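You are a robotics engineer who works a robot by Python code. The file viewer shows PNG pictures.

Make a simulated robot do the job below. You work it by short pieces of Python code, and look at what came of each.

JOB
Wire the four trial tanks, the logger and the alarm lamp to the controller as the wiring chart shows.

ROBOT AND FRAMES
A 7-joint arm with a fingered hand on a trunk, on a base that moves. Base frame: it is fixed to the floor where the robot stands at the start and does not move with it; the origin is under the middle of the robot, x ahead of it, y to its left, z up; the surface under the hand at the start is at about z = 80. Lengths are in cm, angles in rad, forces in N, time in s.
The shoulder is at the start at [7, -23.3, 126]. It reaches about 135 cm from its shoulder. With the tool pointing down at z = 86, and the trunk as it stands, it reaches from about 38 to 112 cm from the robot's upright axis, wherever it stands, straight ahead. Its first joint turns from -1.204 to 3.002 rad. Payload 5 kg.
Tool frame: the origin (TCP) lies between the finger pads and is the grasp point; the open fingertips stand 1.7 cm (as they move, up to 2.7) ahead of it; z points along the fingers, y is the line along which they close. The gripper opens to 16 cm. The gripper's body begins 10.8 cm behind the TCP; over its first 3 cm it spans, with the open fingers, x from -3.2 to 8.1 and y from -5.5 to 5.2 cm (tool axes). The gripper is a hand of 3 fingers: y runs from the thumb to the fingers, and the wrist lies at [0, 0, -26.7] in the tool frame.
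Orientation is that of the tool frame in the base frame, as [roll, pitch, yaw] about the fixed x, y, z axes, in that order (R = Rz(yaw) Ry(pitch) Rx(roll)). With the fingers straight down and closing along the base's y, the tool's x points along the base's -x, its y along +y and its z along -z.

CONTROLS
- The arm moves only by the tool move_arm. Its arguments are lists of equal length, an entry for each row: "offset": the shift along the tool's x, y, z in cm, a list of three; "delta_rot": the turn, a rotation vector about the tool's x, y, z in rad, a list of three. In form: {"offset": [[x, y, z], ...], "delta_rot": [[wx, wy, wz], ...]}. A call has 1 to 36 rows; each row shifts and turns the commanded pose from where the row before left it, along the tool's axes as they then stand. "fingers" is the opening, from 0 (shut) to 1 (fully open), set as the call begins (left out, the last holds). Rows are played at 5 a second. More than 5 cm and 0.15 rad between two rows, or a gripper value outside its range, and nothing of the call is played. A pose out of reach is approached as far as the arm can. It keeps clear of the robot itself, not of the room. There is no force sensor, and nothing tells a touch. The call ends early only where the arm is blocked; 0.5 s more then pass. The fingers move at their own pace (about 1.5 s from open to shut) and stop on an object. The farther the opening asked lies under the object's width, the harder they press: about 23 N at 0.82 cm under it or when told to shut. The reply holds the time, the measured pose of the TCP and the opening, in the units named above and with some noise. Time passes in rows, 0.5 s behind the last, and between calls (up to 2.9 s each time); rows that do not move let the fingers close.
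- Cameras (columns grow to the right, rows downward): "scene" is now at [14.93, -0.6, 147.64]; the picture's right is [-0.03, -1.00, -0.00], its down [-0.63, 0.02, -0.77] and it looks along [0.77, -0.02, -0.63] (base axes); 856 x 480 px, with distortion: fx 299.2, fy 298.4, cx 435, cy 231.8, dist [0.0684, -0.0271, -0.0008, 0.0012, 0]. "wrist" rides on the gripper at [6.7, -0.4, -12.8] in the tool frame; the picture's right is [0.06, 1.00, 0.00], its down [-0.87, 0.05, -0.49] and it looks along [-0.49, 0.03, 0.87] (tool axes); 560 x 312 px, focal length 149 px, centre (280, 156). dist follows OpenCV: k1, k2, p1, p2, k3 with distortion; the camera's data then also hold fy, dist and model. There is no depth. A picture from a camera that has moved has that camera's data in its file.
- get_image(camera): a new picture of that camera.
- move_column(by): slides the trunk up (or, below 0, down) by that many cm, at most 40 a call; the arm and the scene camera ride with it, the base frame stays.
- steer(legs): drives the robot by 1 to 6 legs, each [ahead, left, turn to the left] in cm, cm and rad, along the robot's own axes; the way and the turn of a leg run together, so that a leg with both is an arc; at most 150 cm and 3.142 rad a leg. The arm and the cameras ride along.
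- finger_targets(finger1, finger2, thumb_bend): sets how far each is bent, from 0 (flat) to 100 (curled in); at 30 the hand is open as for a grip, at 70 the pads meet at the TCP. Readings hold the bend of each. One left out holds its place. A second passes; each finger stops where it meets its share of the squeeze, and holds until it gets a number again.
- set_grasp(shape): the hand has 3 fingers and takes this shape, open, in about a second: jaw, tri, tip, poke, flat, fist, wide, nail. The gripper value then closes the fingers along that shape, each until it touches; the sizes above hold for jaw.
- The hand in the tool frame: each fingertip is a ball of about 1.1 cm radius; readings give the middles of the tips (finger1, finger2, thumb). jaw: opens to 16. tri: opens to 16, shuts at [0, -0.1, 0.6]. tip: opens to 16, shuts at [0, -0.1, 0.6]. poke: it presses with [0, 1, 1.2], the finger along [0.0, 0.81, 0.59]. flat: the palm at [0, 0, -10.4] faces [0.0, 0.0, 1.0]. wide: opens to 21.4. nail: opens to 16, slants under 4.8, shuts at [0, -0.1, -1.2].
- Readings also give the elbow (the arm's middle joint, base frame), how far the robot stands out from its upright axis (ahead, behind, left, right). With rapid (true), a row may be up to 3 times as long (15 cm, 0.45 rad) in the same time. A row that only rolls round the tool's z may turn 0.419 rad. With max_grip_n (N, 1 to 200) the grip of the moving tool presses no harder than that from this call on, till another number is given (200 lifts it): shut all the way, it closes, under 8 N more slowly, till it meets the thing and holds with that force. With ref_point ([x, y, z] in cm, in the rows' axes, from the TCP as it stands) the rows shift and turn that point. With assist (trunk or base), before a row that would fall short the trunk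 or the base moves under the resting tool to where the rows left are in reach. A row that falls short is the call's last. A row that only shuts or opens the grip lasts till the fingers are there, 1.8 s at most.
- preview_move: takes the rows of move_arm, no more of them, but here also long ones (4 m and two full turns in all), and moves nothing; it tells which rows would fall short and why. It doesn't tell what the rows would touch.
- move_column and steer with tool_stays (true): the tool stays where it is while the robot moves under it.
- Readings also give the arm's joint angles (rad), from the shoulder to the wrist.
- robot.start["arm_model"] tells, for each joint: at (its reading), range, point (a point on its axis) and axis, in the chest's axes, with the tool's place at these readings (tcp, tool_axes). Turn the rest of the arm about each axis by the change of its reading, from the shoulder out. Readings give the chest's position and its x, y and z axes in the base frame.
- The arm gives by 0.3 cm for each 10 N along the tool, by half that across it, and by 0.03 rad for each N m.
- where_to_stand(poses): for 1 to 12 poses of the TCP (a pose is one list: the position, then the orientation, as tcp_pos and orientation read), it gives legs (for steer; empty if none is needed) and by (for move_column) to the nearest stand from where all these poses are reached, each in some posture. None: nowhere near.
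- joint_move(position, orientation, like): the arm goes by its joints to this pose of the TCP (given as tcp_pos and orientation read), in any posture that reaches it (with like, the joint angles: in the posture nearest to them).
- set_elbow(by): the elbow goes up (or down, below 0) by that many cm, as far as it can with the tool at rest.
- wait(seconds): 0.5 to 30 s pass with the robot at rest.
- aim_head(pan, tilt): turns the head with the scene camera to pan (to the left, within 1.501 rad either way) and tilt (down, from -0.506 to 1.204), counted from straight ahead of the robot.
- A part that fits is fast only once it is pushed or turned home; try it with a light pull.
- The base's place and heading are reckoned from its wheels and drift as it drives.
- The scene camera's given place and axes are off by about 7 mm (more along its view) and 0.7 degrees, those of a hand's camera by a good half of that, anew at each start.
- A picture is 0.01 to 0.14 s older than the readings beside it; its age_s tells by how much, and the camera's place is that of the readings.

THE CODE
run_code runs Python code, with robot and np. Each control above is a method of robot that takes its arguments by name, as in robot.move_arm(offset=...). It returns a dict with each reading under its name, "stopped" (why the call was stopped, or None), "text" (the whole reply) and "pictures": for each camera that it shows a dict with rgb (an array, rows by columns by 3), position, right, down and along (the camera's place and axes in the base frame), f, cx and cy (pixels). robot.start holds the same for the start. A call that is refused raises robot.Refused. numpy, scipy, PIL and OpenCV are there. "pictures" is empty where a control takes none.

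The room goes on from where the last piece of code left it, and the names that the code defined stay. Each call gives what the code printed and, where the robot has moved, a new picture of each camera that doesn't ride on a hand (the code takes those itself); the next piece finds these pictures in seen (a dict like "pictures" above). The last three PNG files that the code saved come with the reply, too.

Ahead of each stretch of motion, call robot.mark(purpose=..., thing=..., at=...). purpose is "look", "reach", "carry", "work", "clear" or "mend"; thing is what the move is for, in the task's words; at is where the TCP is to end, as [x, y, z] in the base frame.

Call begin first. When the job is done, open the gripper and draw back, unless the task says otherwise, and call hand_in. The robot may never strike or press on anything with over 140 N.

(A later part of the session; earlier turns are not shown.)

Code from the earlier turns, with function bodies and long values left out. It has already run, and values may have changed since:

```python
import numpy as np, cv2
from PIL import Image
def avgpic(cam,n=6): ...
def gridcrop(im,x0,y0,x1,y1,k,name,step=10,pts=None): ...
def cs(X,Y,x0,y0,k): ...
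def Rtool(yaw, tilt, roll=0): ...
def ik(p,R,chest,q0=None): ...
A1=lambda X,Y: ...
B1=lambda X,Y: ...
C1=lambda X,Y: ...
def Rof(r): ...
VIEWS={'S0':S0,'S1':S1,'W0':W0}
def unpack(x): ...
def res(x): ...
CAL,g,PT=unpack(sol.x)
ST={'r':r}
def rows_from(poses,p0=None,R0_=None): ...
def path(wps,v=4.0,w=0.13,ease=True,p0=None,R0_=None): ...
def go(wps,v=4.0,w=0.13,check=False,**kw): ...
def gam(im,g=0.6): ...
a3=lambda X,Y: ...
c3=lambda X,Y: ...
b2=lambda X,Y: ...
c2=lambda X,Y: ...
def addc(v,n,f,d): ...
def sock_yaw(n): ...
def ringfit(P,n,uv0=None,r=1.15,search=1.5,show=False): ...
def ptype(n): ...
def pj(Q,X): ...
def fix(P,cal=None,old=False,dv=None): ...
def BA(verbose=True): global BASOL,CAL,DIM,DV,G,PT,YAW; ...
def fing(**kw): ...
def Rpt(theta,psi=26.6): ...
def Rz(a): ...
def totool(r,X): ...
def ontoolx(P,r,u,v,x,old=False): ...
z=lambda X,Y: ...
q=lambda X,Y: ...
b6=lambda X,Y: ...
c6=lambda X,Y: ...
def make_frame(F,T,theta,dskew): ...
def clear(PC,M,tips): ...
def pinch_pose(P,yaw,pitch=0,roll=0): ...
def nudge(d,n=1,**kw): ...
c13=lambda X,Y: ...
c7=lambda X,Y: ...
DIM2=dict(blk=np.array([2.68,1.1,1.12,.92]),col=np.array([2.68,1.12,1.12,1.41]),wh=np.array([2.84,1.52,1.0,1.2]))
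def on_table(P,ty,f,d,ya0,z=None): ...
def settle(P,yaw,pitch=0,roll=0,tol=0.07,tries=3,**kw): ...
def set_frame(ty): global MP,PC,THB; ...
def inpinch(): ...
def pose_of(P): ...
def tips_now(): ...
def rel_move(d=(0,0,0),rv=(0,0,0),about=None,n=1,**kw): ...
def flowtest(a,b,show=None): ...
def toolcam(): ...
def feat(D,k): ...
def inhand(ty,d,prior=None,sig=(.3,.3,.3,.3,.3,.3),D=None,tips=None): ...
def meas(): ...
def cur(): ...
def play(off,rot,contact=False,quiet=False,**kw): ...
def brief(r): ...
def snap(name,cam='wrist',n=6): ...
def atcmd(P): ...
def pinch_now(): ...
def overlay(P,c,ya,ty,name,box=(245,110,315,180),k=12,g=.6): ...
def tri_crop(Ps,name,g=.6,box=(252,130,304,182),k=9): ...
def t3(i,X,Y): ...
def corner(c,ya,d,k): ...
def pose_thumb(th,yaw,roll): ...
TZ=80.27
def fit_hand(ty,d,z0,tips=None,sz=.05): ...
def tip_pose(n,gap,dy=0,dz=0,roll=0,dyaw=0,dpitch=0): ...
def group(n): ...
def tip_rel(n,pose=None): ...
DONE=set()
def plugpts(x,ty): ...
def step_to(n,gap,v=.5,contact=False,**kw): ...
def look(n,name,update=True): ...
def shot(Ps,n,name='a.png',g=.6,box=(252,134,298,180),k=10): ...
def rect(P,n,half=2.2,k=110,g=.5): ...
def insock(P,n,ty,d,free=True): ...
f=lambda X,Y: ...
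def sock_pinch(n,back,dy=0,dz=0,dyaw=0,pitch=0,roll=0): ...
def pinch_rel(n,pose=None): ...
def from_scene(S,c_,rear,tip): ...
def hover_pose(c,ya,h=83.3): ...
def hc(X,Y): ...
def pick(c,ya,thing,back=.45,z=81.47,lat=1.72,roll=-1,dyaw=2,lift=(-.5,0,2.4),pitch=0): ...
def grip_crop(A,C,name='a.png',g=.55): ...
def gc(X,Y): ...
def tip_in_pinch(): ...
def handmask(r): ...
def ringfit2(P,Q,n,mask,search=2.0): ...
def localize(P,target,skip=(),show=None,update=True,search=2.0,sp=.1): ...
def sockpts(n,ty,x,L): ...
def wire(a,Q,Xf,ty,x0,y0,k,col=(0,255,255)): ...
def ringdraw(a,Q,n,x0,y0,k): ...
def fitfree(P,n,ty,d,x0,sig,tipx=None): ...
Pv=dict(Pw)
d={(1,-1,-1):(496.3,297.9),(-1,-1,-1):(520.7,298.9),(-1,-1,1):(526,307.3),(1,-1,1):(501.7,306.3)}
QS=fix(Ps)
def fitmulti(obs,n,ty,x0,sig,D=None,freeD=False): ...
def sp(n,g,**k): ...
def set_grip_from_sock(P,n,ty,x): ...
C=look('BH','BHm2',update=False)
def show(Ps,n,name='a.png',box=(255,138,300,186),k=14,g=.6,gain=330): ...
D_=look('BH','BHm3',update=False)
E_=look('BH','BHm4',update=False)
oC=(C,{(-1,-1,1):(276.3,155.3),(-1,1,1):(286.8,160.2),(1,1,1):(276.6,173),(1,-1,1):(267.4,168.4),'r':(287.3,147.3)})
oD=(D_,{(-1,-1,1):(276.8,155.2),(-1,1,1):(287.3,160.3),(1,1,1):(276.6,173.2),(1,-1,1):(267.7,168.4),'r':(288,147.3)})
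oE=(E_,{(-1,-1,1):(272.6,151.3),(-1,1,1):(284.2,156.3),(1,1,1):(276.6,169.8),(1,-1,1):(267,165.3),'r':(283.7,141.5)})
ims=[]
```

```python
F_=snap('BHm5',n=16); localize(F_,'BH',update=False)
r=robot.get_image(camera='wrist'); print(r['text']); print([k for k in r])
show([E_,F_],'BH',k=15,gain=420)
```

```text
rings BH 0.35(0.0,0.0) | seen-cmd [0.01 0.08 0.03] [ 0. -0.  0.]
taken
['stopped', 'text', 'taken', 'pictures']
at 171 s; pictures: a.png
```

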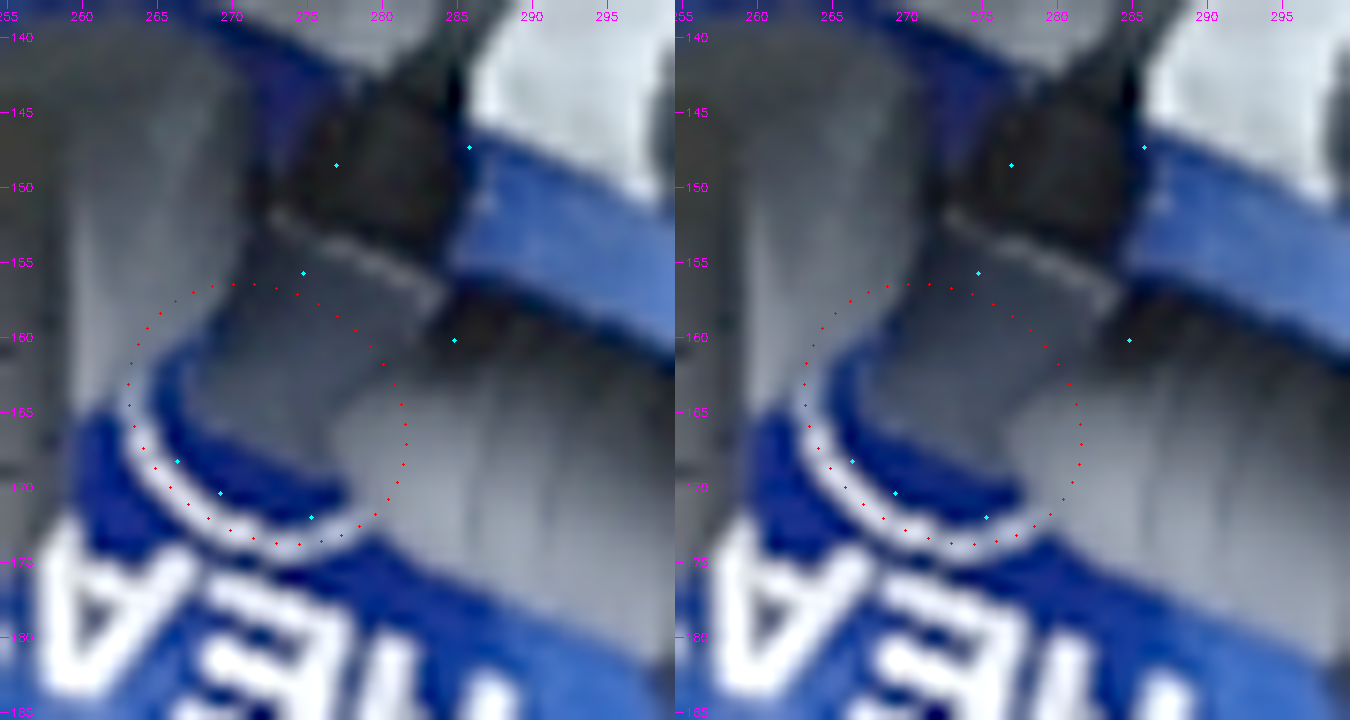

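```python
step_to('BH',-1.3,v=.15,contact=True,roll=-1,dy=.22,dz=.03)
G_=look('BH','BHm6',update=False); print(inpinch(),ST['r']['bend'])
show([E_,G_],'BH',k=15,gain=420)
```

```text
t 172.2 meas-cmd [-0.1  -0.35  0.12] [-0.1 -0.2 -0.2] tcp [109.42 -43.12  84.06] tips [[1.54, 2.74, -1.17], [-1.51, 1.26, 0.23], [0.02, -1.26, 0.63]] w 3.09 
rings BH 0.30(-0.0,0.0) | seen-cmd [ 0.06 -0.17  0.04] [-0. -0. -0.]
tip [1.37 0.05 0.08] [-0.  0. -1.]
[[-3.54  1.55  0.61]
 [ 0.11  1.39  0.4 ]
 [-0.14 -1.53 -0.12]] [66.0, 70.0, 70.0]
at 172 s; pictures: scene, a.png
```

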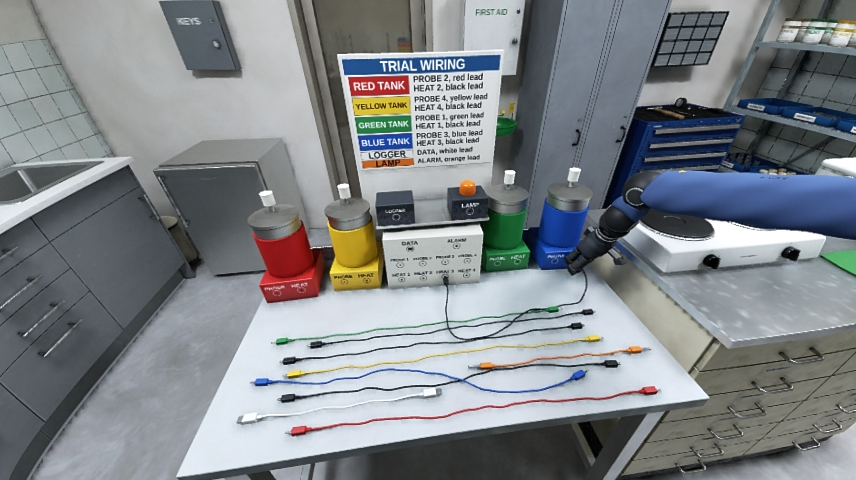

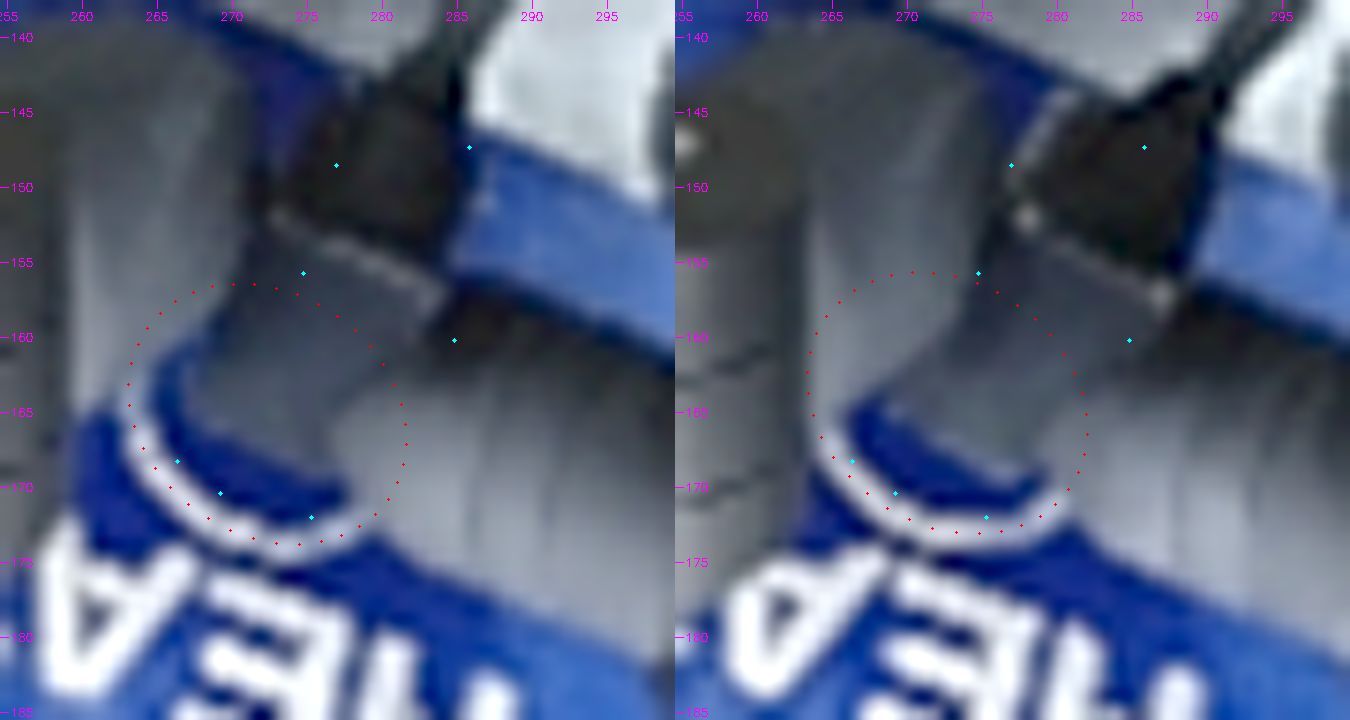

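```python
oG=(G_,{(-1,-1,1):(277.6,151.2),(-1,1,1):(287.6,156.6),(1,1,1):(277.6,170),(1,-1,1):(268.3,164.8),'r':(290,143)})
x=fitmulti([oG],'BH','blk',[.2,0,0,0,0,0],[.6,.3,.3,.3,.04,.04])
robot.mark(purpose='work',thing='light pull on the black lead at the blue tank',at=tip_pose('BH',-1.0)[0].round(1).tolist())
step_to('BH',-1.0,v=.15,contact=True,roll=-1,dy=.08,dz=.03)
H_=look('BH','BHm7',update=False); print(inpinch(),ST['r']['bend'])
show([G_,H_],'BH',k=15,gain=420)
```

```text
gap 0.17+-0.08 ypr [-1.5  1.3  5. ] [0.7 1.2 2.3] off [0.06 0.03] [] tip,c,r [[0.75, 0.05, 0.04], [-1.47, 0.1, -0.01], [-3.96, 0.17, -0.06]] 
  res [ 0.2  0.1  0.2  0.  -0.6 -0.6 -0.2  0.  -0.2 -0. ]
t 173.1 meas-cmd [ 0.23 -0.26  0.1 ] [-0.1 -0.4 -0.2] tcp [109.11 -43.25  84.06] tips [[1.54, 2.74, -1.17], [-1.51, 1.26, 0.23], [-0.05, -1.03, 0.64]] w 3.06 
rings BH 0.32(-0.0,0.0) | seen-cmd [ 0.1  -0.07  0.13] [-0.  -0.1 -0. ]
tip [1.11 0.02 0.16] [-0.   0.1 -1. ]
[[-3.54  1.55  0.61]
 [ 0.11  1.39  0.4 ]
 [-0.16 -1.29 -0.13]] [66.0, 70.0, 70.0]
at 173 s; pictures: scene, a.png
```

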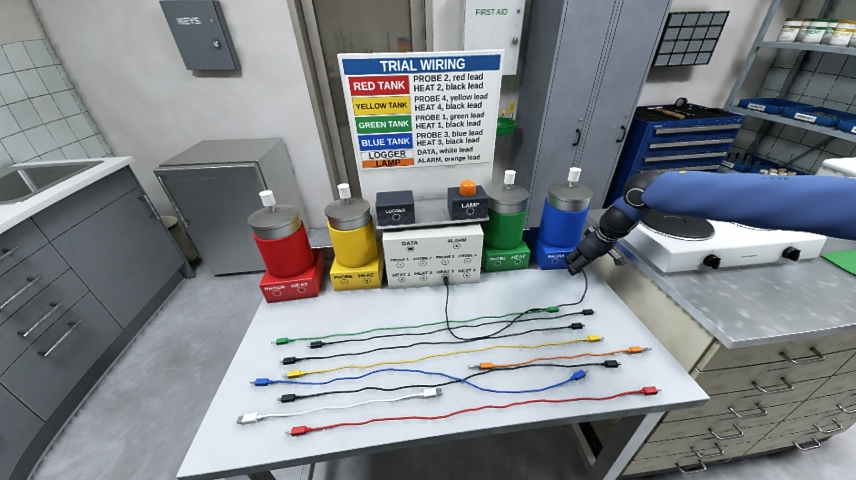

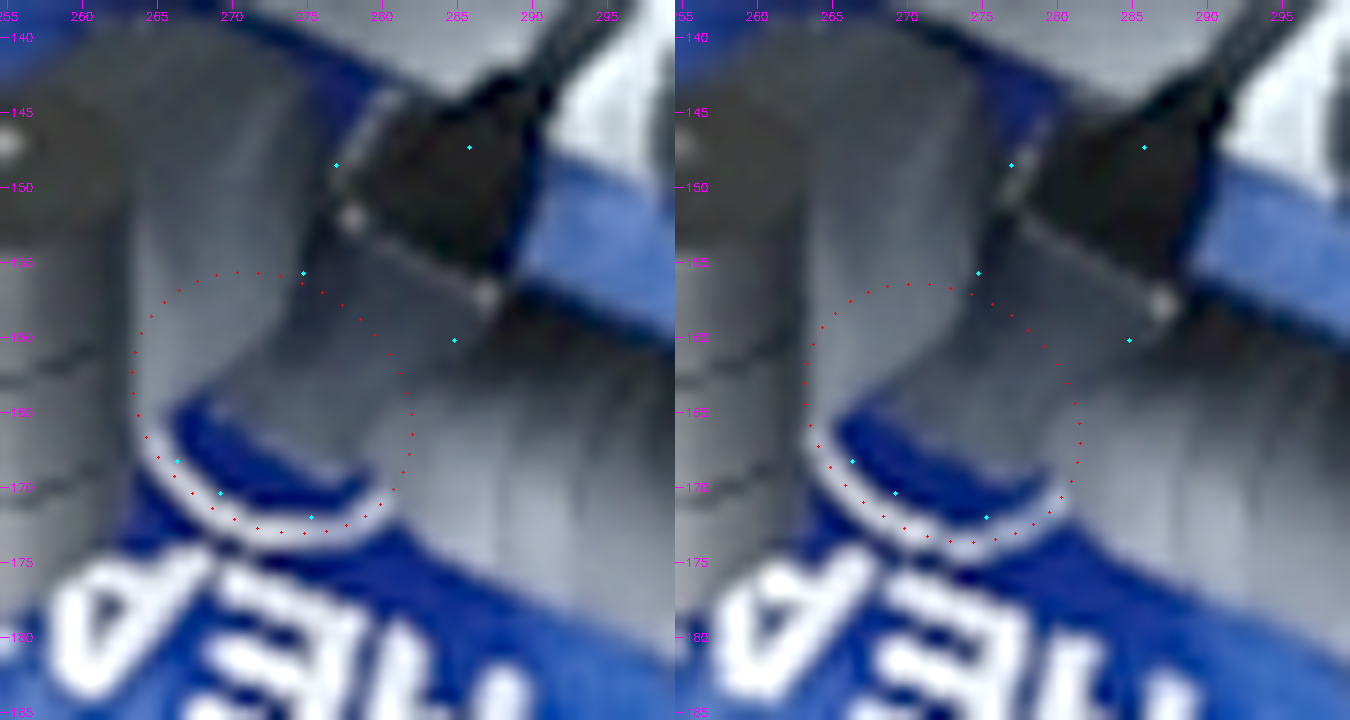

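```python
robot.mark(purpose='clear',thing='black lead at the blue tank HEAT socket',at=(cur()[0]+[-1.2,0,2.6]).round(1).tolist())
fing(finger2=62,thumb_bend=64)
I_=snap('BHm8',n=12); localize(I_,'BH',update=False); print(inpinch())
show([H_,I_],'BH',k=15,gain=420)
```

```text
t 174.2 bend [66.0, 62.0, 64.0] tips [[1.54, 2.74, -1.17], [-1.47, 2.67, 0.58], [-0.03, -2.4, 0.47]] d 5.27 
rings BH 0.48(-0.0,-0.0) | seen-cmd [ 0.03 -0.12  0.01] [-0. -0. -0.]
[[-3.54  1.55  0.61]
 [-0.33  2.67 -0.12]
 [ 0.27 -2.55  0.2 ]]
at 174 s; pictures: scene, a.png
```

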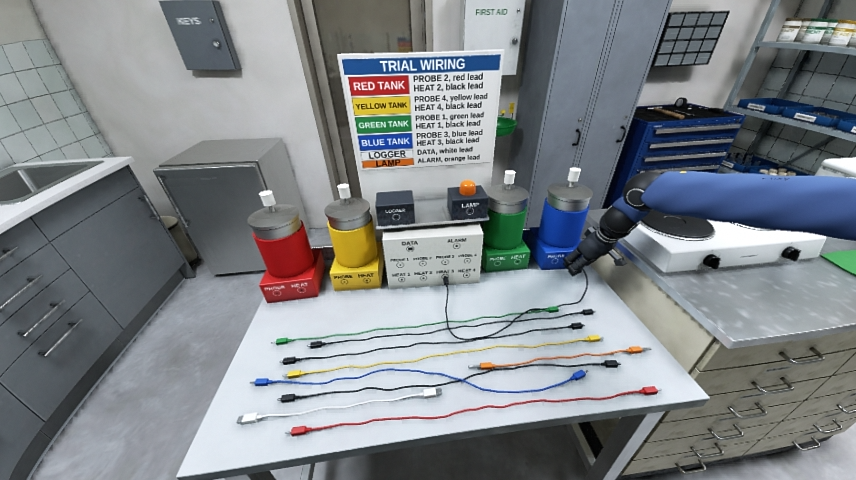

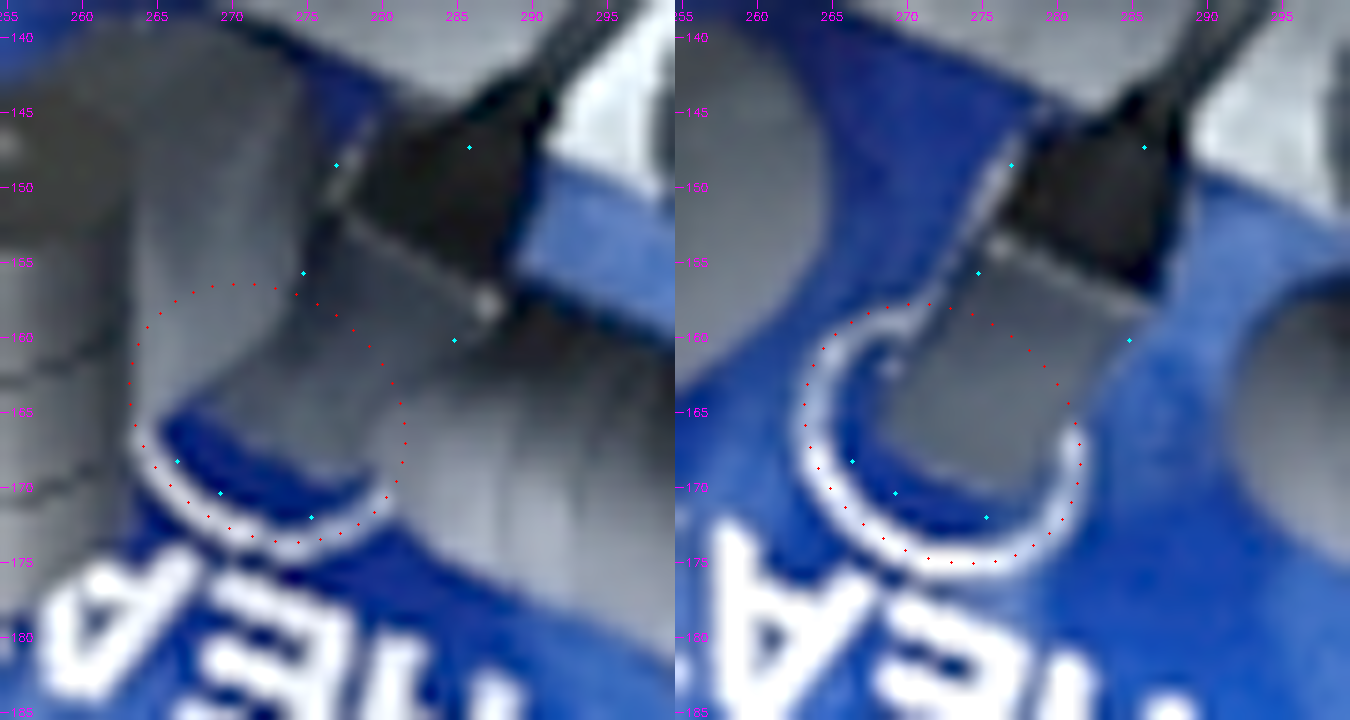

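```python
oI=(I_,{(-1,-1,1):(275.8,152.9),(-1,1,1):(286.8,157.7),(1,1,1):(277.8,171.3),(1,-1,1):(267.9,166.7),'r':(288,143.8),(-1,-1,-1):(278.6,144.3)})
x=fitmulti([oI],'BH','blk',[.2,0,0,0,0,0],[.6,.3,.3,.3,.03,.03])
ims=[gridcrop(np.clip((I_['rgb']/255.)**.6*420,0,255).astype(np.uint8),260,136,294,180,16,None,step=5)]
for xx in (x,np.r_[0,x[1:]]):
    a=ims[0].copy(); wire(a,I_['Q'],lambda L:sockpts('BH','blk',xx,L),'blk',260,136,16); ringdraw(a,I_['Q'],'BH',260,136,16); ims.append(a)
Image.fromarray(np.hstack(ims)).save('a.png')
Image.fromarray(cv2.resize(I_['rgb'],None,fx=2.5,fy=2.5,interpolation=cv2.INTER_CUBIC)).save('w.png')
```

```text
gap 0.34+-0.08 ypr [1.3 1.2 2.2] [0.6 1.2 1.8] off [0.03 0.03] [] tip,c,r [[0.58, 0.04, 0.04], [-1.64, -0.01, -0.01], [-4.14, -0.07, -0.06]] 
  res [ 0.6 -0.2 -0.1 -0.4 -0.6 -1.   0.1 -0.3 -0.4 -0.   0.1  1.3]
at 174 s; pictures: a.png, w.png
```

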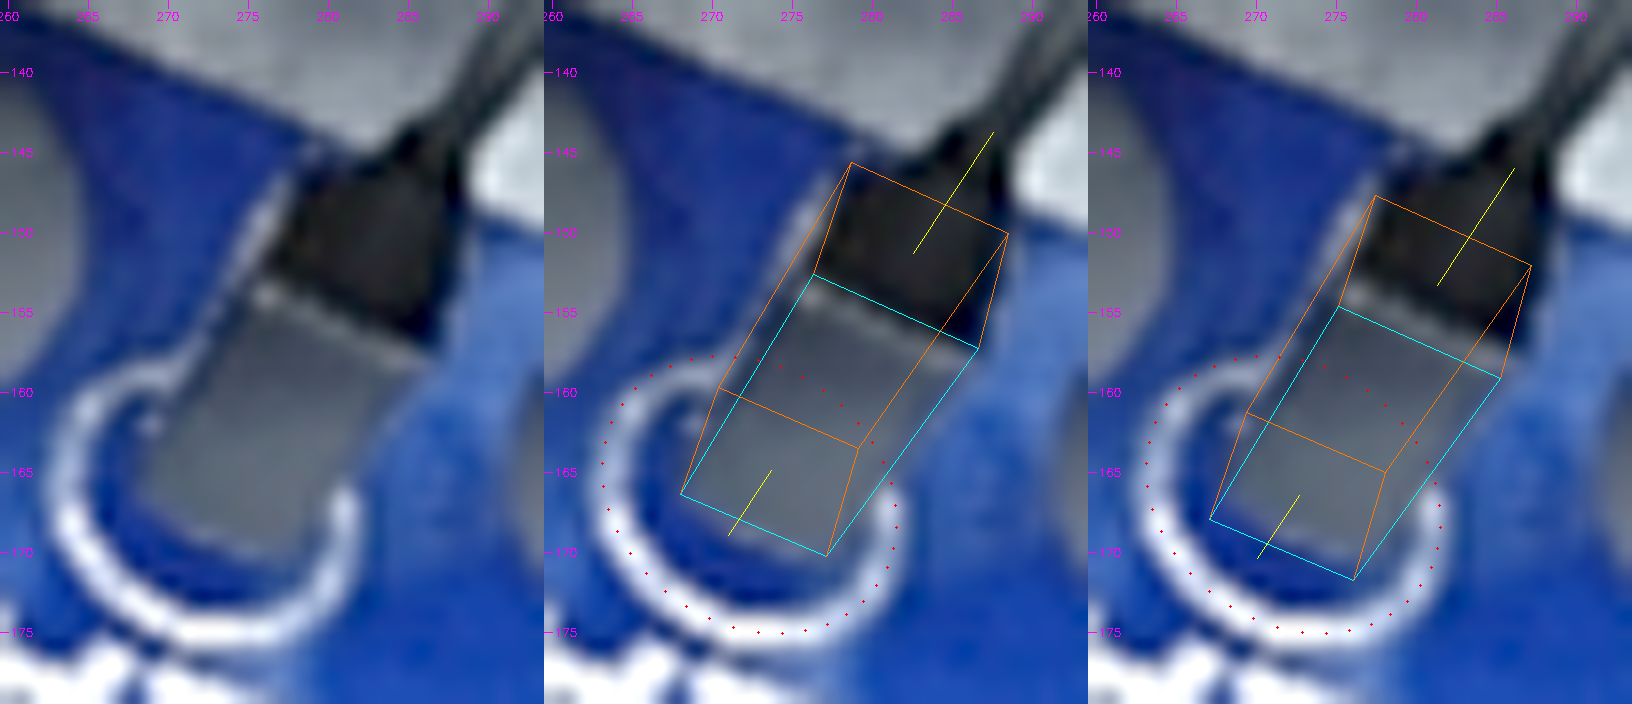

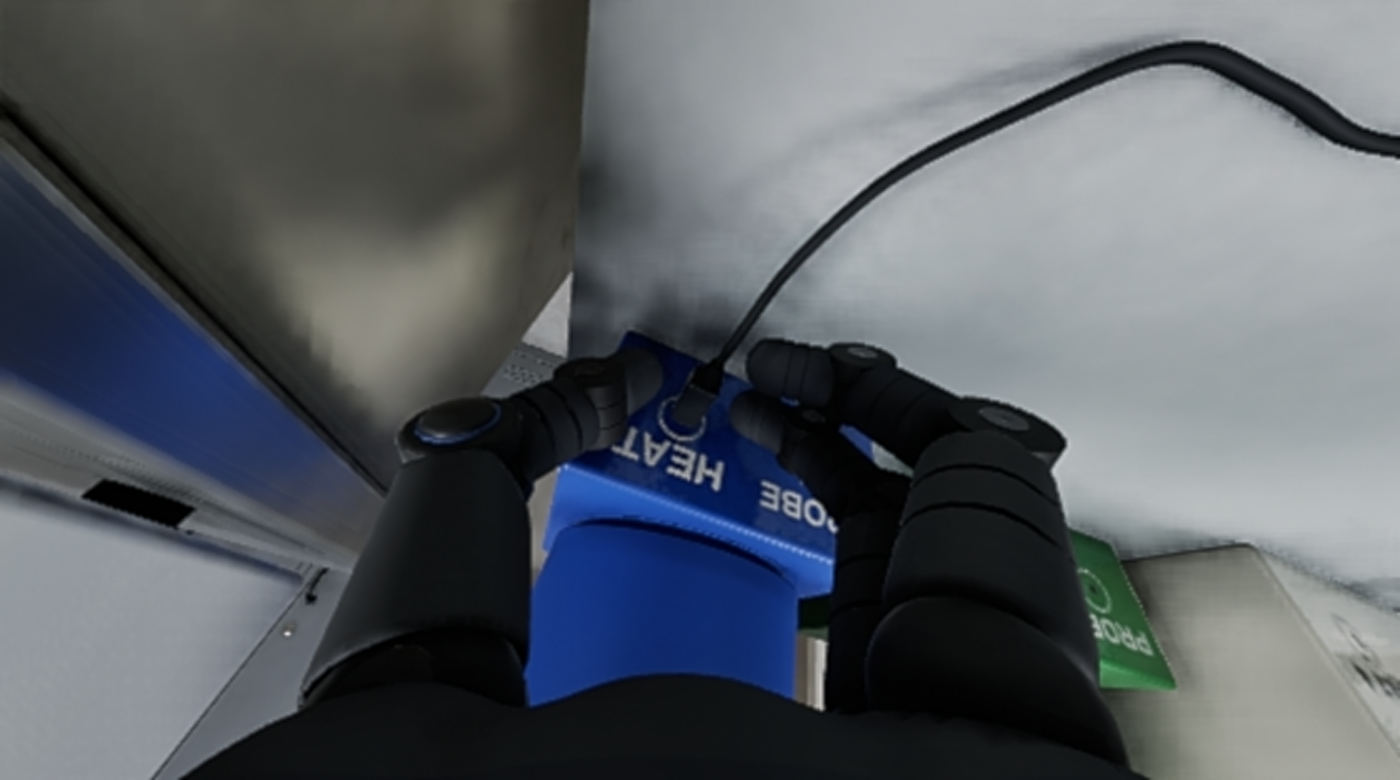

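```python
print(ST['r']['tcp_pos'], (meas()[0]-cur()[0]).round(2))
DONE.discard('H3')
for nm in ('H3i','p0','H3j'): localize(VIEWS[nm],'H3',update=False,search=3)
DONE.add('H3')
oi=(VIEWS['H3i'],{(1,-1,1):(275.9,135.3),(1,1,1):(282.6,139.8),(-1,-1,1):(287.3,120),(-1,1,1):(294.6,126),'r':(297.8,114),(-1,-1,-1):(290,116.8)})
op=(VIEWS['p0'],{(1,-1,1):(254.6,170.8),(1,1,1):(261.8,176.9),(-1,-1,1):(268,158.9),(-1,1,1):(275.6,165.6),'r':(279.2,154.6),(-1,-1,-1):(271,155)})
os_=(Pv,d)
s3=[.6,.3,.3,.3,.04,.04]
for ob in ([oi],[op],[os_],[oi,op],[oi,op,os_]): x=fitmulti(ob,'H3','blk',[.4,0,0,.2,0,0],s3)
x=fitmulti([oi,op,os_],'H3','blk',[.4,0,0,.2,0,0],s3,freeD=True)
Pj=VIEWS['H3j']; u=pj(Pj['Q'],PT['H3'])[0]; print(u)
x0,y0=int(u[0])-25,int(u[1])-40
a=gridcrop(gam(Pj['rgb'],.7),x0,y0,x0+70,y0+60,12,None,step=5); b=a.copy(); wire(a,Pj['Q'],lambda L:sockpts('H3','blk',x,L),'blk',x0,y0,12); ringdraw(a,Pj['Q'],'H3',x0,y0,12)
Image.fromarray(np.hstack([b,a])).save('a.png')
```

```text
[109.16, -43.53, 84.13] [ 0.07 -0.32  0.03]
rings P3 1.00(0.0,0.0) H3 0.36(-0.4,0.0) H4 1.00(0.0,-0.0) GP 0.97(0.4,0.0) GH 0.96(0.1,-0.7) | seen-cmd [ 0.07 -0.06  0.06] [ 0.1  0.  -0.2]
rings P2 1.00(0.0,0.0) P3 1.00(0.1,-0.0) H2 1.00(-0.1,0.0) H3 0.45(0.1,0.3) H4 0.66(-0.2,-0.4) GP 1.00(0.0,0.3) | seen-cmd [-0.05  0.05  0.  ] [ 0. -0. -0.]
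rings P2 1.00(-0.0,0.0) H1 0.99(-0.0,-0.0) H2 0.92(0.1,-0.0) | seen-cmd [ 0.04  0.09 -0.07] [-0.  0. -0.]
gap 0.60+-0.07 ypr [ 0.1  4.5 15. ] [0.9 2.1 2.5] off [-0. -0.] [] tip,c,r [[0.32, -0.0, 0.02], [-1.9, -0.0, -0.15], [-4.39, -0.01, -0.35]] 
  res [ 0.1 -0.5  0.1  0.3 -0.1  0.1 -0.1 -0.   0.3 -0.2 -0.3  0.2]
gap 0.54+-0.08 ypr [-1.1  7.2 16.6] [0.9 1.5 2.3] off [-0.01 -0.01] [] tip,c,r [[0.38, -0.02, 0.04], [-1.82, 0.02, -0.24], [-4.3, 0.07, -0.55]] 
  res [ 0.4  0.2 -0.1  0.1 -0.1  0.2 -0.5  0.2  0.5 -0.4 -0.1 -0.1]
gap 0.52+-0.07 ypr [5.6 4.6 0.9] [4.  1.7 3.6] off [-0.01 -0.02] [] tip,c,r [[0.4, 0.03, 0.02], [-1.81, -0.18, -0.16], [-4.29, -0.43, -0.37]] 
  res [ 0.3  0.5 -0.3 -0.   0.3 -0.1 -0.4 -0.2]
gap 0.53+-0.05 ypr [-0.8  6.8 15.9] [0.6 1.1 1.8] off [-0.01 -0.02] [] tip,c,r [[0.38, -0.01, 0.03], [-1.82, 0.02, -0.24], [-4.3, 0.06, -0.53]] 
  res [-0.  -0.5 -0.1  0.4  0.1 -0.1  0.  -0.2  0.4 -0.2 -0.3  0.3  0.4  0.2 -0.   0.1 -0.2  0.4 -0.5  0.2  0.4 -0.3 -0.2 -0.1]
gap 0.52+-0.02 ypr [-1.1  7.1 12.3] [0.5 0.6 1.6] off [-0.03  0.01] [] tip,c,r [[0.39, -0.03, 0.06], [-1.81, 0.01, -0.22], [-4.29, 0.06, -0.53]] 
  res [-0.1 -0.1  0.   0.5  0.1  0.2  0.2 -0.1  0.4 -0.2 -0.7  0.4  0.3  0.7  0.1  0.2 -0.2  0.8 -0.4  0.3  0.3 -0.2 -0.7 -0.   0.6  0.2  0.4 -0.5  0.7 -1.3 -0.3
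 -1.2]
gap 0.53+-0.02 ypr [-1.   7.1 12.8] [0.6 0.6 1.6] off [-0.02  0.  ] [-0.01 -0.02  0.05  0.  ] tip,c,r [[0.38, -0.03, 0.05], [-1.81, 0.01, -0.23], [-4.29, 0.06, -0.54]] 
  res [-0.  -0.1 -0.1  0.5  0.1  0.3  0.  -0.1  0.4 -0.2 -0.5  0.3  0.3  0.7 -0.   0.2 -0.2  0.8 -0.5  0.3  0.3 -0.3 -0.5 -0.1  0.7 -0.   0.3 -0.7  0.8 -1.2 -0.1
 -1.1]
[368.702 163.225]
at 174 s; pictures: a.png
```

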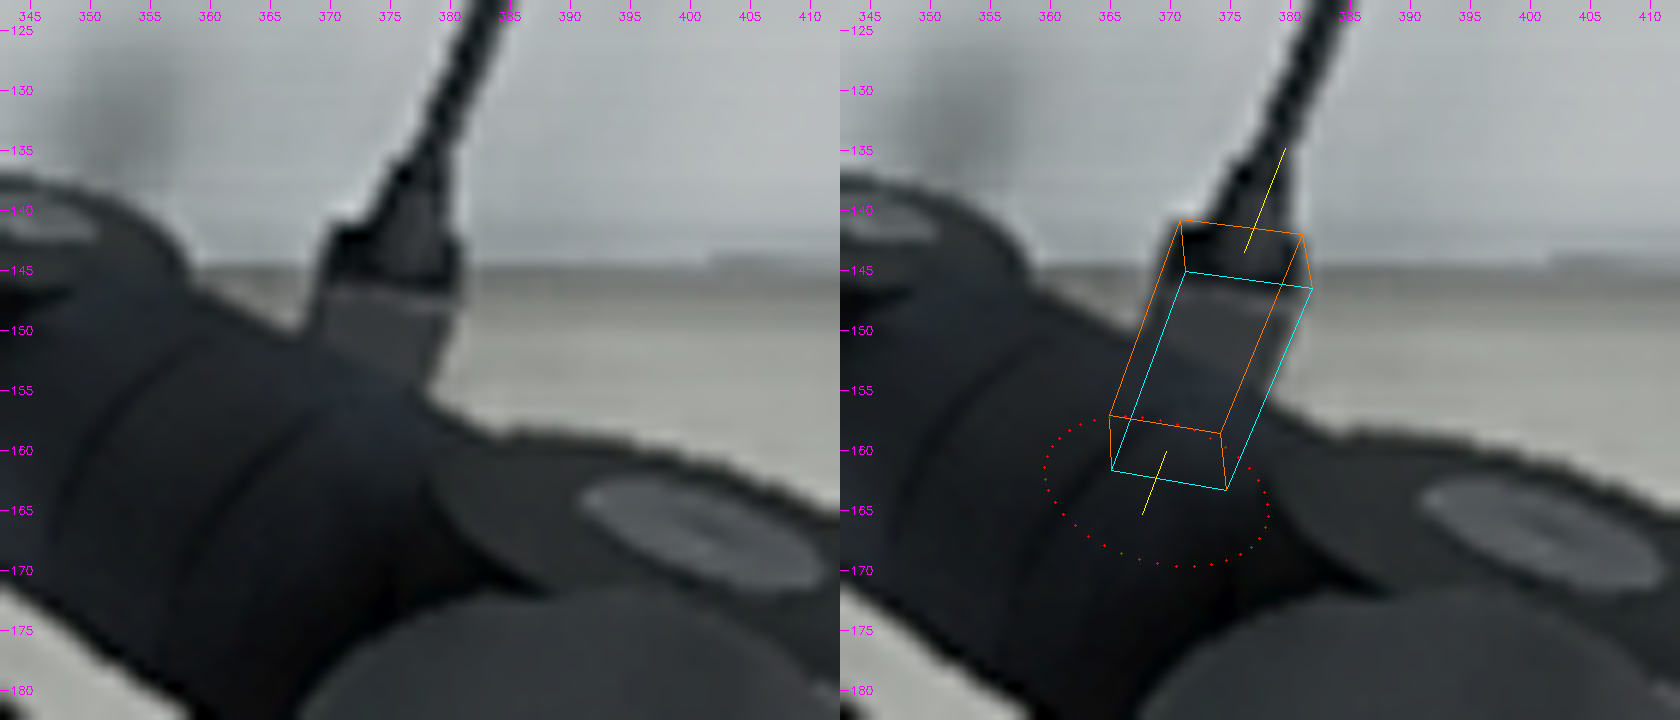

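```python
ST['cmd']=I_['true']; ST['var']=[.02**2,.001**2]
kw=dict(dy=.08,dz=-.2,dyaw=10,pitch=0,roll=-5)
robot.mark(purpose='work',thing='press the black plug home at the blue tank',at=sock_pinch('BH',3.2,**kw)[0].round(1).tolist())
go([sock_pinch('BH',4.15,**kw)],v=1.2,w=.08,contact=True)
fing(finger2=72,thumb_bend=71)
J0=snap('BHp0',n=10); localize(J0,'BH',update=False); print(inpinch().tolist(),pinch_rel('BH'))
show([I_,J0],'BH',box=(245,135,300,195),k=12,gain=420)
```

```text
t 175.4 meas-cmd [-0.01 -0.17 -0.03] [ 0.2 -0.2 -0.3] tcp [106.71 -43.33  84.22] tips [[1.54, 2.74, -1.17], [-1.47, 2.67, 0.58], [-0.03, -2.4, 0.47]] w 4.19 
t 176.7 bend [66.0, 71.0, 70.0] tips [[1.54, 2.74, -1.17], [-1.47, 0.82, 0.46], [0.01, -1.11, 0.38]] d 2.43 
rings BP 0.88(0.0,0.0) BH 0.38(-0.0,-0.2) | seen-cmd [-0.13  0.06 -0.01] [0.1 0.  0. ]
[[-3.54, 1.55, 0.61], [0.32, 0.97, 0.23], [-0.27, -1.39, 0.1]] [-4.15  0.08 -0.2 ]
at 177 s; pictures: scene, a.png
```

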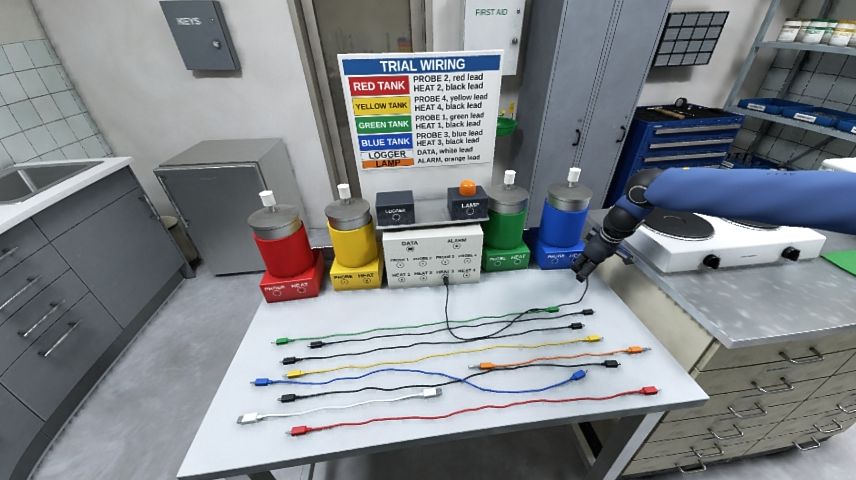

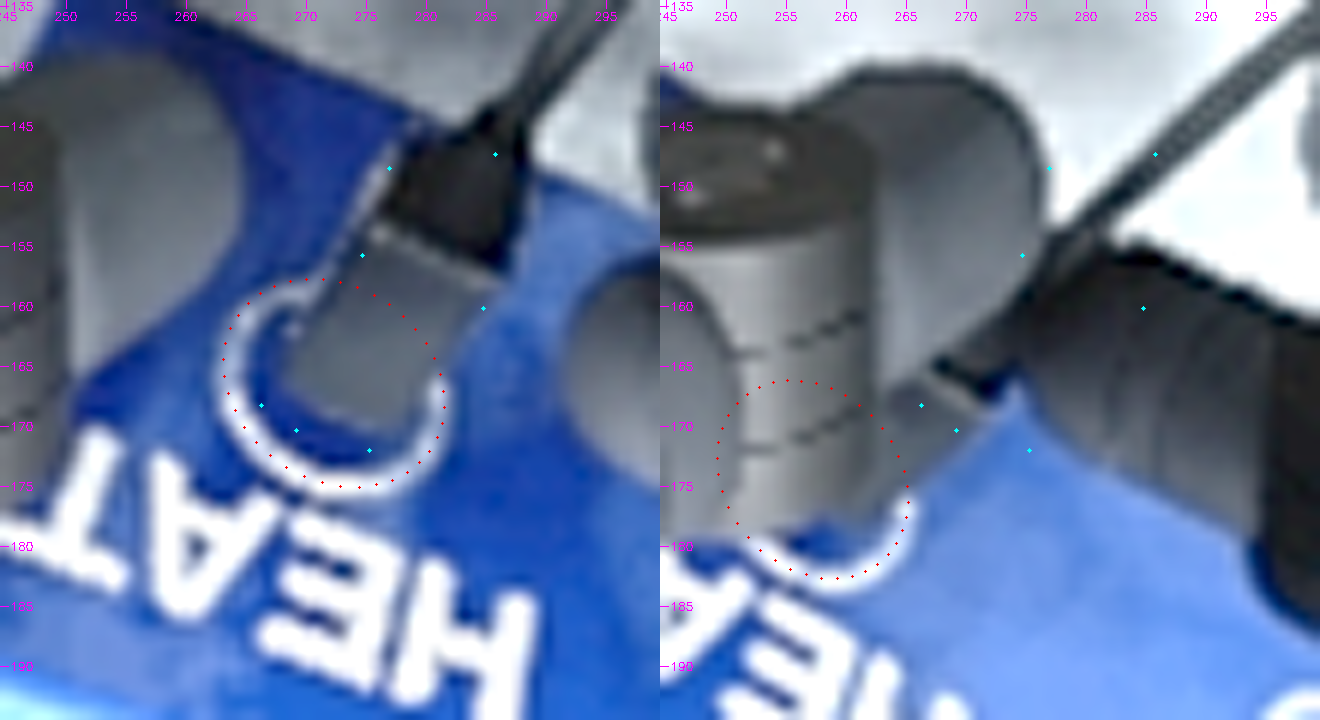

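```python
Js=[J0]
for b in (3.5,3.1):
    off,rot=path([sock_pinch('BH',b,**kw)],v=.25,ease=False); play(off,rot,contact=True)
    J=snap('BHp%d'%len(Js),n=10); localize(J,'BH',update=False,search=4); print(inpinch().tolist(),pinch_rel('BH')); Js.append(J)
def warp_to(P,P0,n,x=-2.9):
    # view of P redrawn as P0 would see the plane through the plug's top face
    M=Rz(np.degrees(sock_yaw(n))); k=110; ga,gl=np.meshgrid(np.linspace(1.2,-4,int(5.2*k)),np.linspace(2,-2,4*k),indexing='ij')
    W=PT[n]+np.stack([ga,gl,np.full_like(ga,.48)],-1).reshape(-1,3)@M.T
    uv=pj(P['Q'],W).reshape(*ga.shape,2).astype(np.float32)
    a=cv2.remap(np.clip((P['rgb']/255.)**.6*400,0,255).astype(np.uint8),uv[...,0],uv[...,1],cv2.INTER_CUBIC)
    for al in (0,-.3,-2.6,-2.9): cv2.line(a,(0,int((1.2-al)*k)),(120,int((1.2-al)*k)),(255,255,0),1); cv2.line(a,(320,int((1.2-al)*k)),(440,int((1.2-al)*k)),(255,255,0),1)
    return a
Image.fromarray(np.hstack([warp_to(P,None,'BH') for P in [I_]+Js])).save('b.png')
show(Js,'BH',box=(245,145,290,195),k=12,gain=420)
```

```text
t 177.8 meas-cmd [-0.13 -0.2   0.  ] [ 0.1 -0.1 -0.3] tcp [107.36 -43.36  84.22] tips [[1.54, 2.74, -1.17], [-1.51, 1.01, 0.4], [-0.01, -0.87, 0.45]] w 2.79 
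rings BP 0.64(0.2,0.2) BH 0.34(-0.1,-0.3) | seen-cmd [-0.22  0.01 -0.02] [0.  0.1 0. ]
[[-3.54, 1.55, 0.61], [0.26, 1.16, 0.27], [-0.32, -1.16, 0.01]] [-3.5   0.08 -0.2 ]
t 178.6 meas-cmd [-0.41 -0.16 -0.06] [ 0.2 -0.1 -0.3] tcp [107.76 -43.38  84.22] tips [[1.54, 2.74, -1.17], [-1.5, 0.99, 0.47], [-0.01, -0.87, 0.45]] w 2.83 
rings BH 0.32(0.1,-0.1) | seen-cmd [-0.23  0.1  -0.23] [0.  0.1 0. ]
[[-3.54, 1.55, 0.61], [0.29, 1.14, 0.21], [-0.32, -1.16, 0.01]] [-3.1   0.08 -0.2 ]
at 179 s; pictures: scene, b.png, a.png
```

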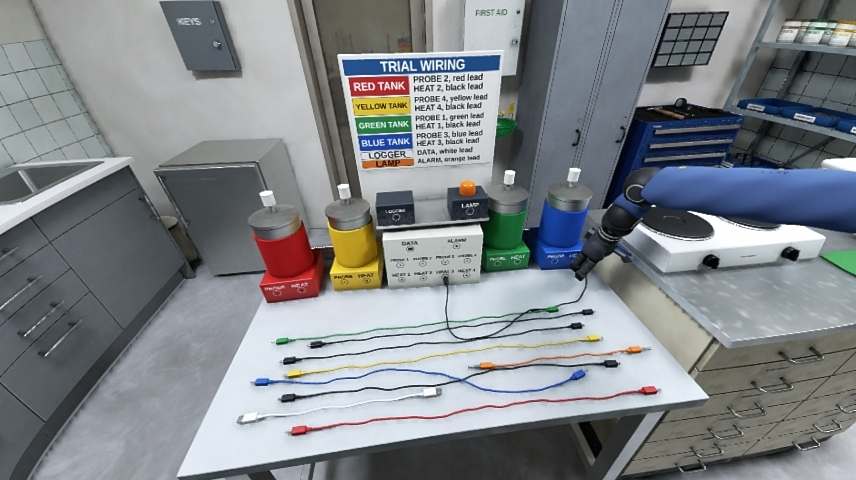

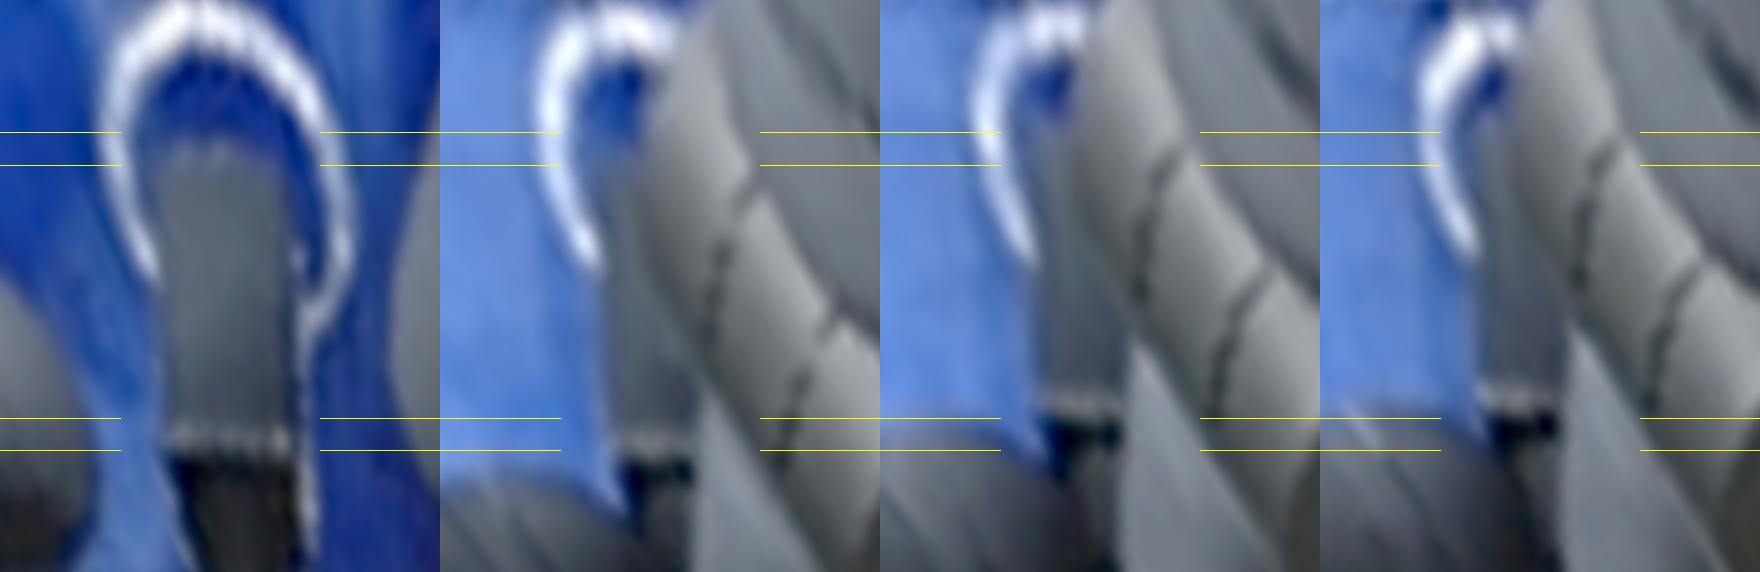

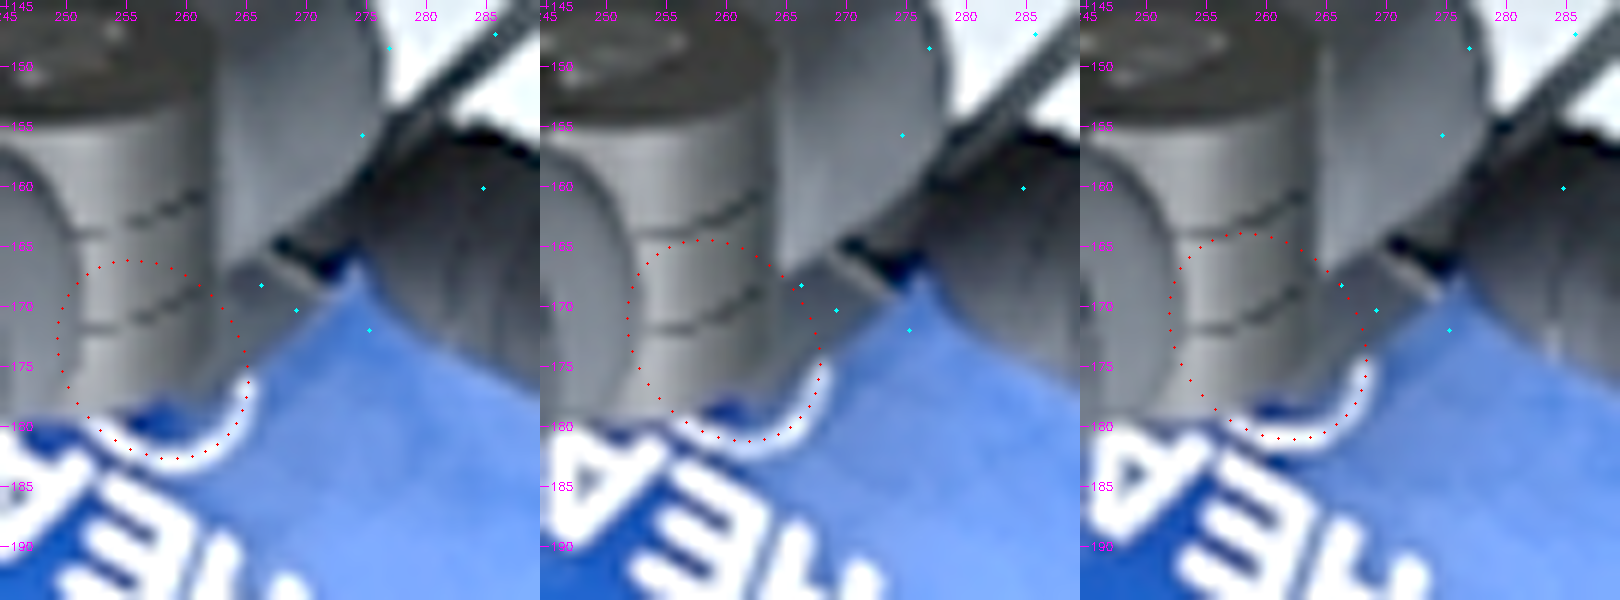

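```python
robot.mark(purpose='work',thing='light pull on the black lead at the blue tank',at=sock_pinch('BH',3.85,**kw)[0].round(1).tolist())
off,rot=path([sock_pinch('BH',3.85,**kw)],v=.25,ease=False); play(off,rot,contact=True)
J=snap('BHp3',n=10); localize(J,'BH',update=False,search=4); print(inpinch().tolist(),pinch_rel('BH')); Js.append(J)
Image.fromarray(np.hstack([warp_to(P,None,'BH') for P in Js])).save('b.png')
```

```text
t 179.7 meas-cmd [ 0.1   0.   -0.04] [ 0.3 -0.2 -0.3] tcp [107.01 -43.34  84.22] tips [[1.54, 2.74, -1.17], [-1.41, 0.7, 0.44], [0.03, -1.28, 0.5]] w 3.18 
rings BP 0.71(-0.1,0.1) BH 0.35(0.1,-0.1) | seen-cmd [-0.03  0.14  0.02] [ 0.1 -0.   0. ]
[[-3.54, 1.55, 0.61], [0.31, 0.84, 0.25], [-0.19, -1.55, 0.01]] [-3.85  0.08 -0.2 ]
at 180 s; pictures: scene, b.png
```

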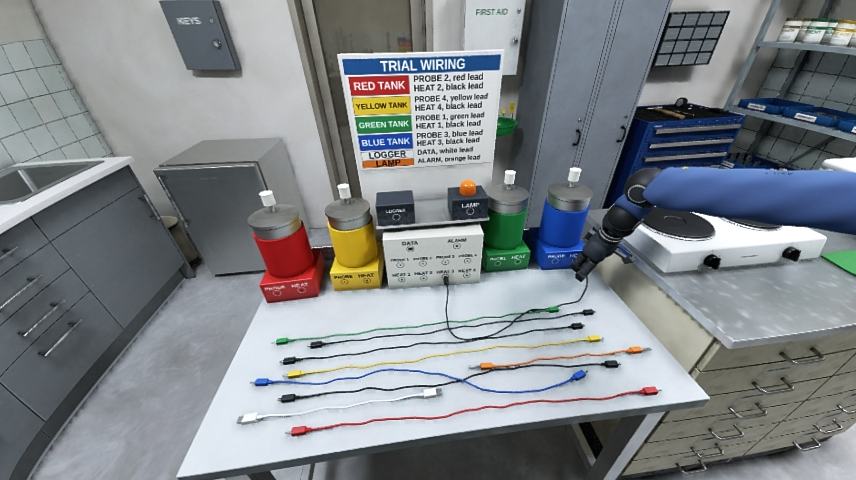

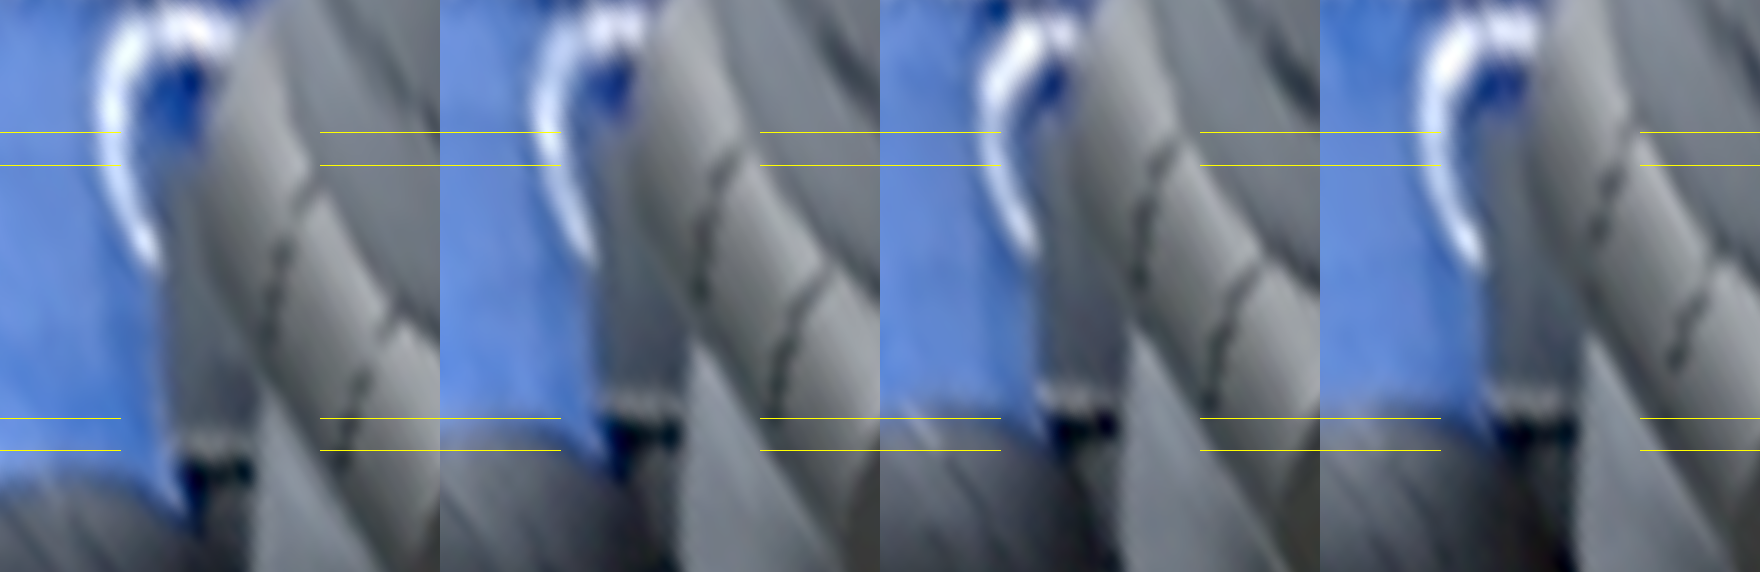

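```python
DONE.add('BH'); HOME={'BH'}
c3=np.array([92.3,-37.3,TZ+.48]); ya3=-90
print(pj(QS,c3))
robot.mark(purpose='clear',thing='black lead at the blue tank HEAT socket',at=sock_pinch('BH',4.6,dz=3)[0].round(1).tolist())
fing(finger2=64.5,thumb_bend=70)
hp=hover_pose(c3,ya3)
robot.mark(purpose='reach',thing='second black lead, right plug',at=hp[0].round(1).tolist())
wps=[sock_pinch('BH',4.4,dy=-.15,dz=2.2,dyaw=6,roll=-4)+(1.5,),pinch_pose([102,-42,88.5],-25),pinch_pose([95.5,-38.8,87.5],-68),hp+(2.5,)]
go(wps,v=4,w=.135,check=True)
Wh=snap('Wh3',n=8); Ps=snap('s','scene')
overlay(Wh,c3,ya3,'blk','a.png',box=(245,115,315,185))
Image.fromarray(cv2.resize(Wh['rgb'],None,fx=2.5,fy=2.5,interpolation=cv2.INTER_CUBIC)).save('w.png')
```

```text
[[587.653 312.091]]
t 180.5 bend [66.0, 65.0, 70.0] tips [[1.54, 2.74, -1.17], [-1.49, 2.08, 0.43], [-0.05, -1.16, 0.6]] d 3.55 
15 every row is in reach
fingertips at the last pose, as now bent (base frame): [[93.0, -33.5, 83.7], [93.6, -36.9, 83.2], [90.0, -36.9, 83.3]]
t 184.0 meas-cmd [-0.08  0.   -0.08] [ 0.2 -0.   0. ] tcp [ 91.03 -36.22  83.52] tips [[1.54, 2.74, -1.17], [-1.51, 2.3, 0.57], [-0.05, -1.16, 0.6]] w 3.1
at 184 s; pictures: scene, a.png, w.png
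```

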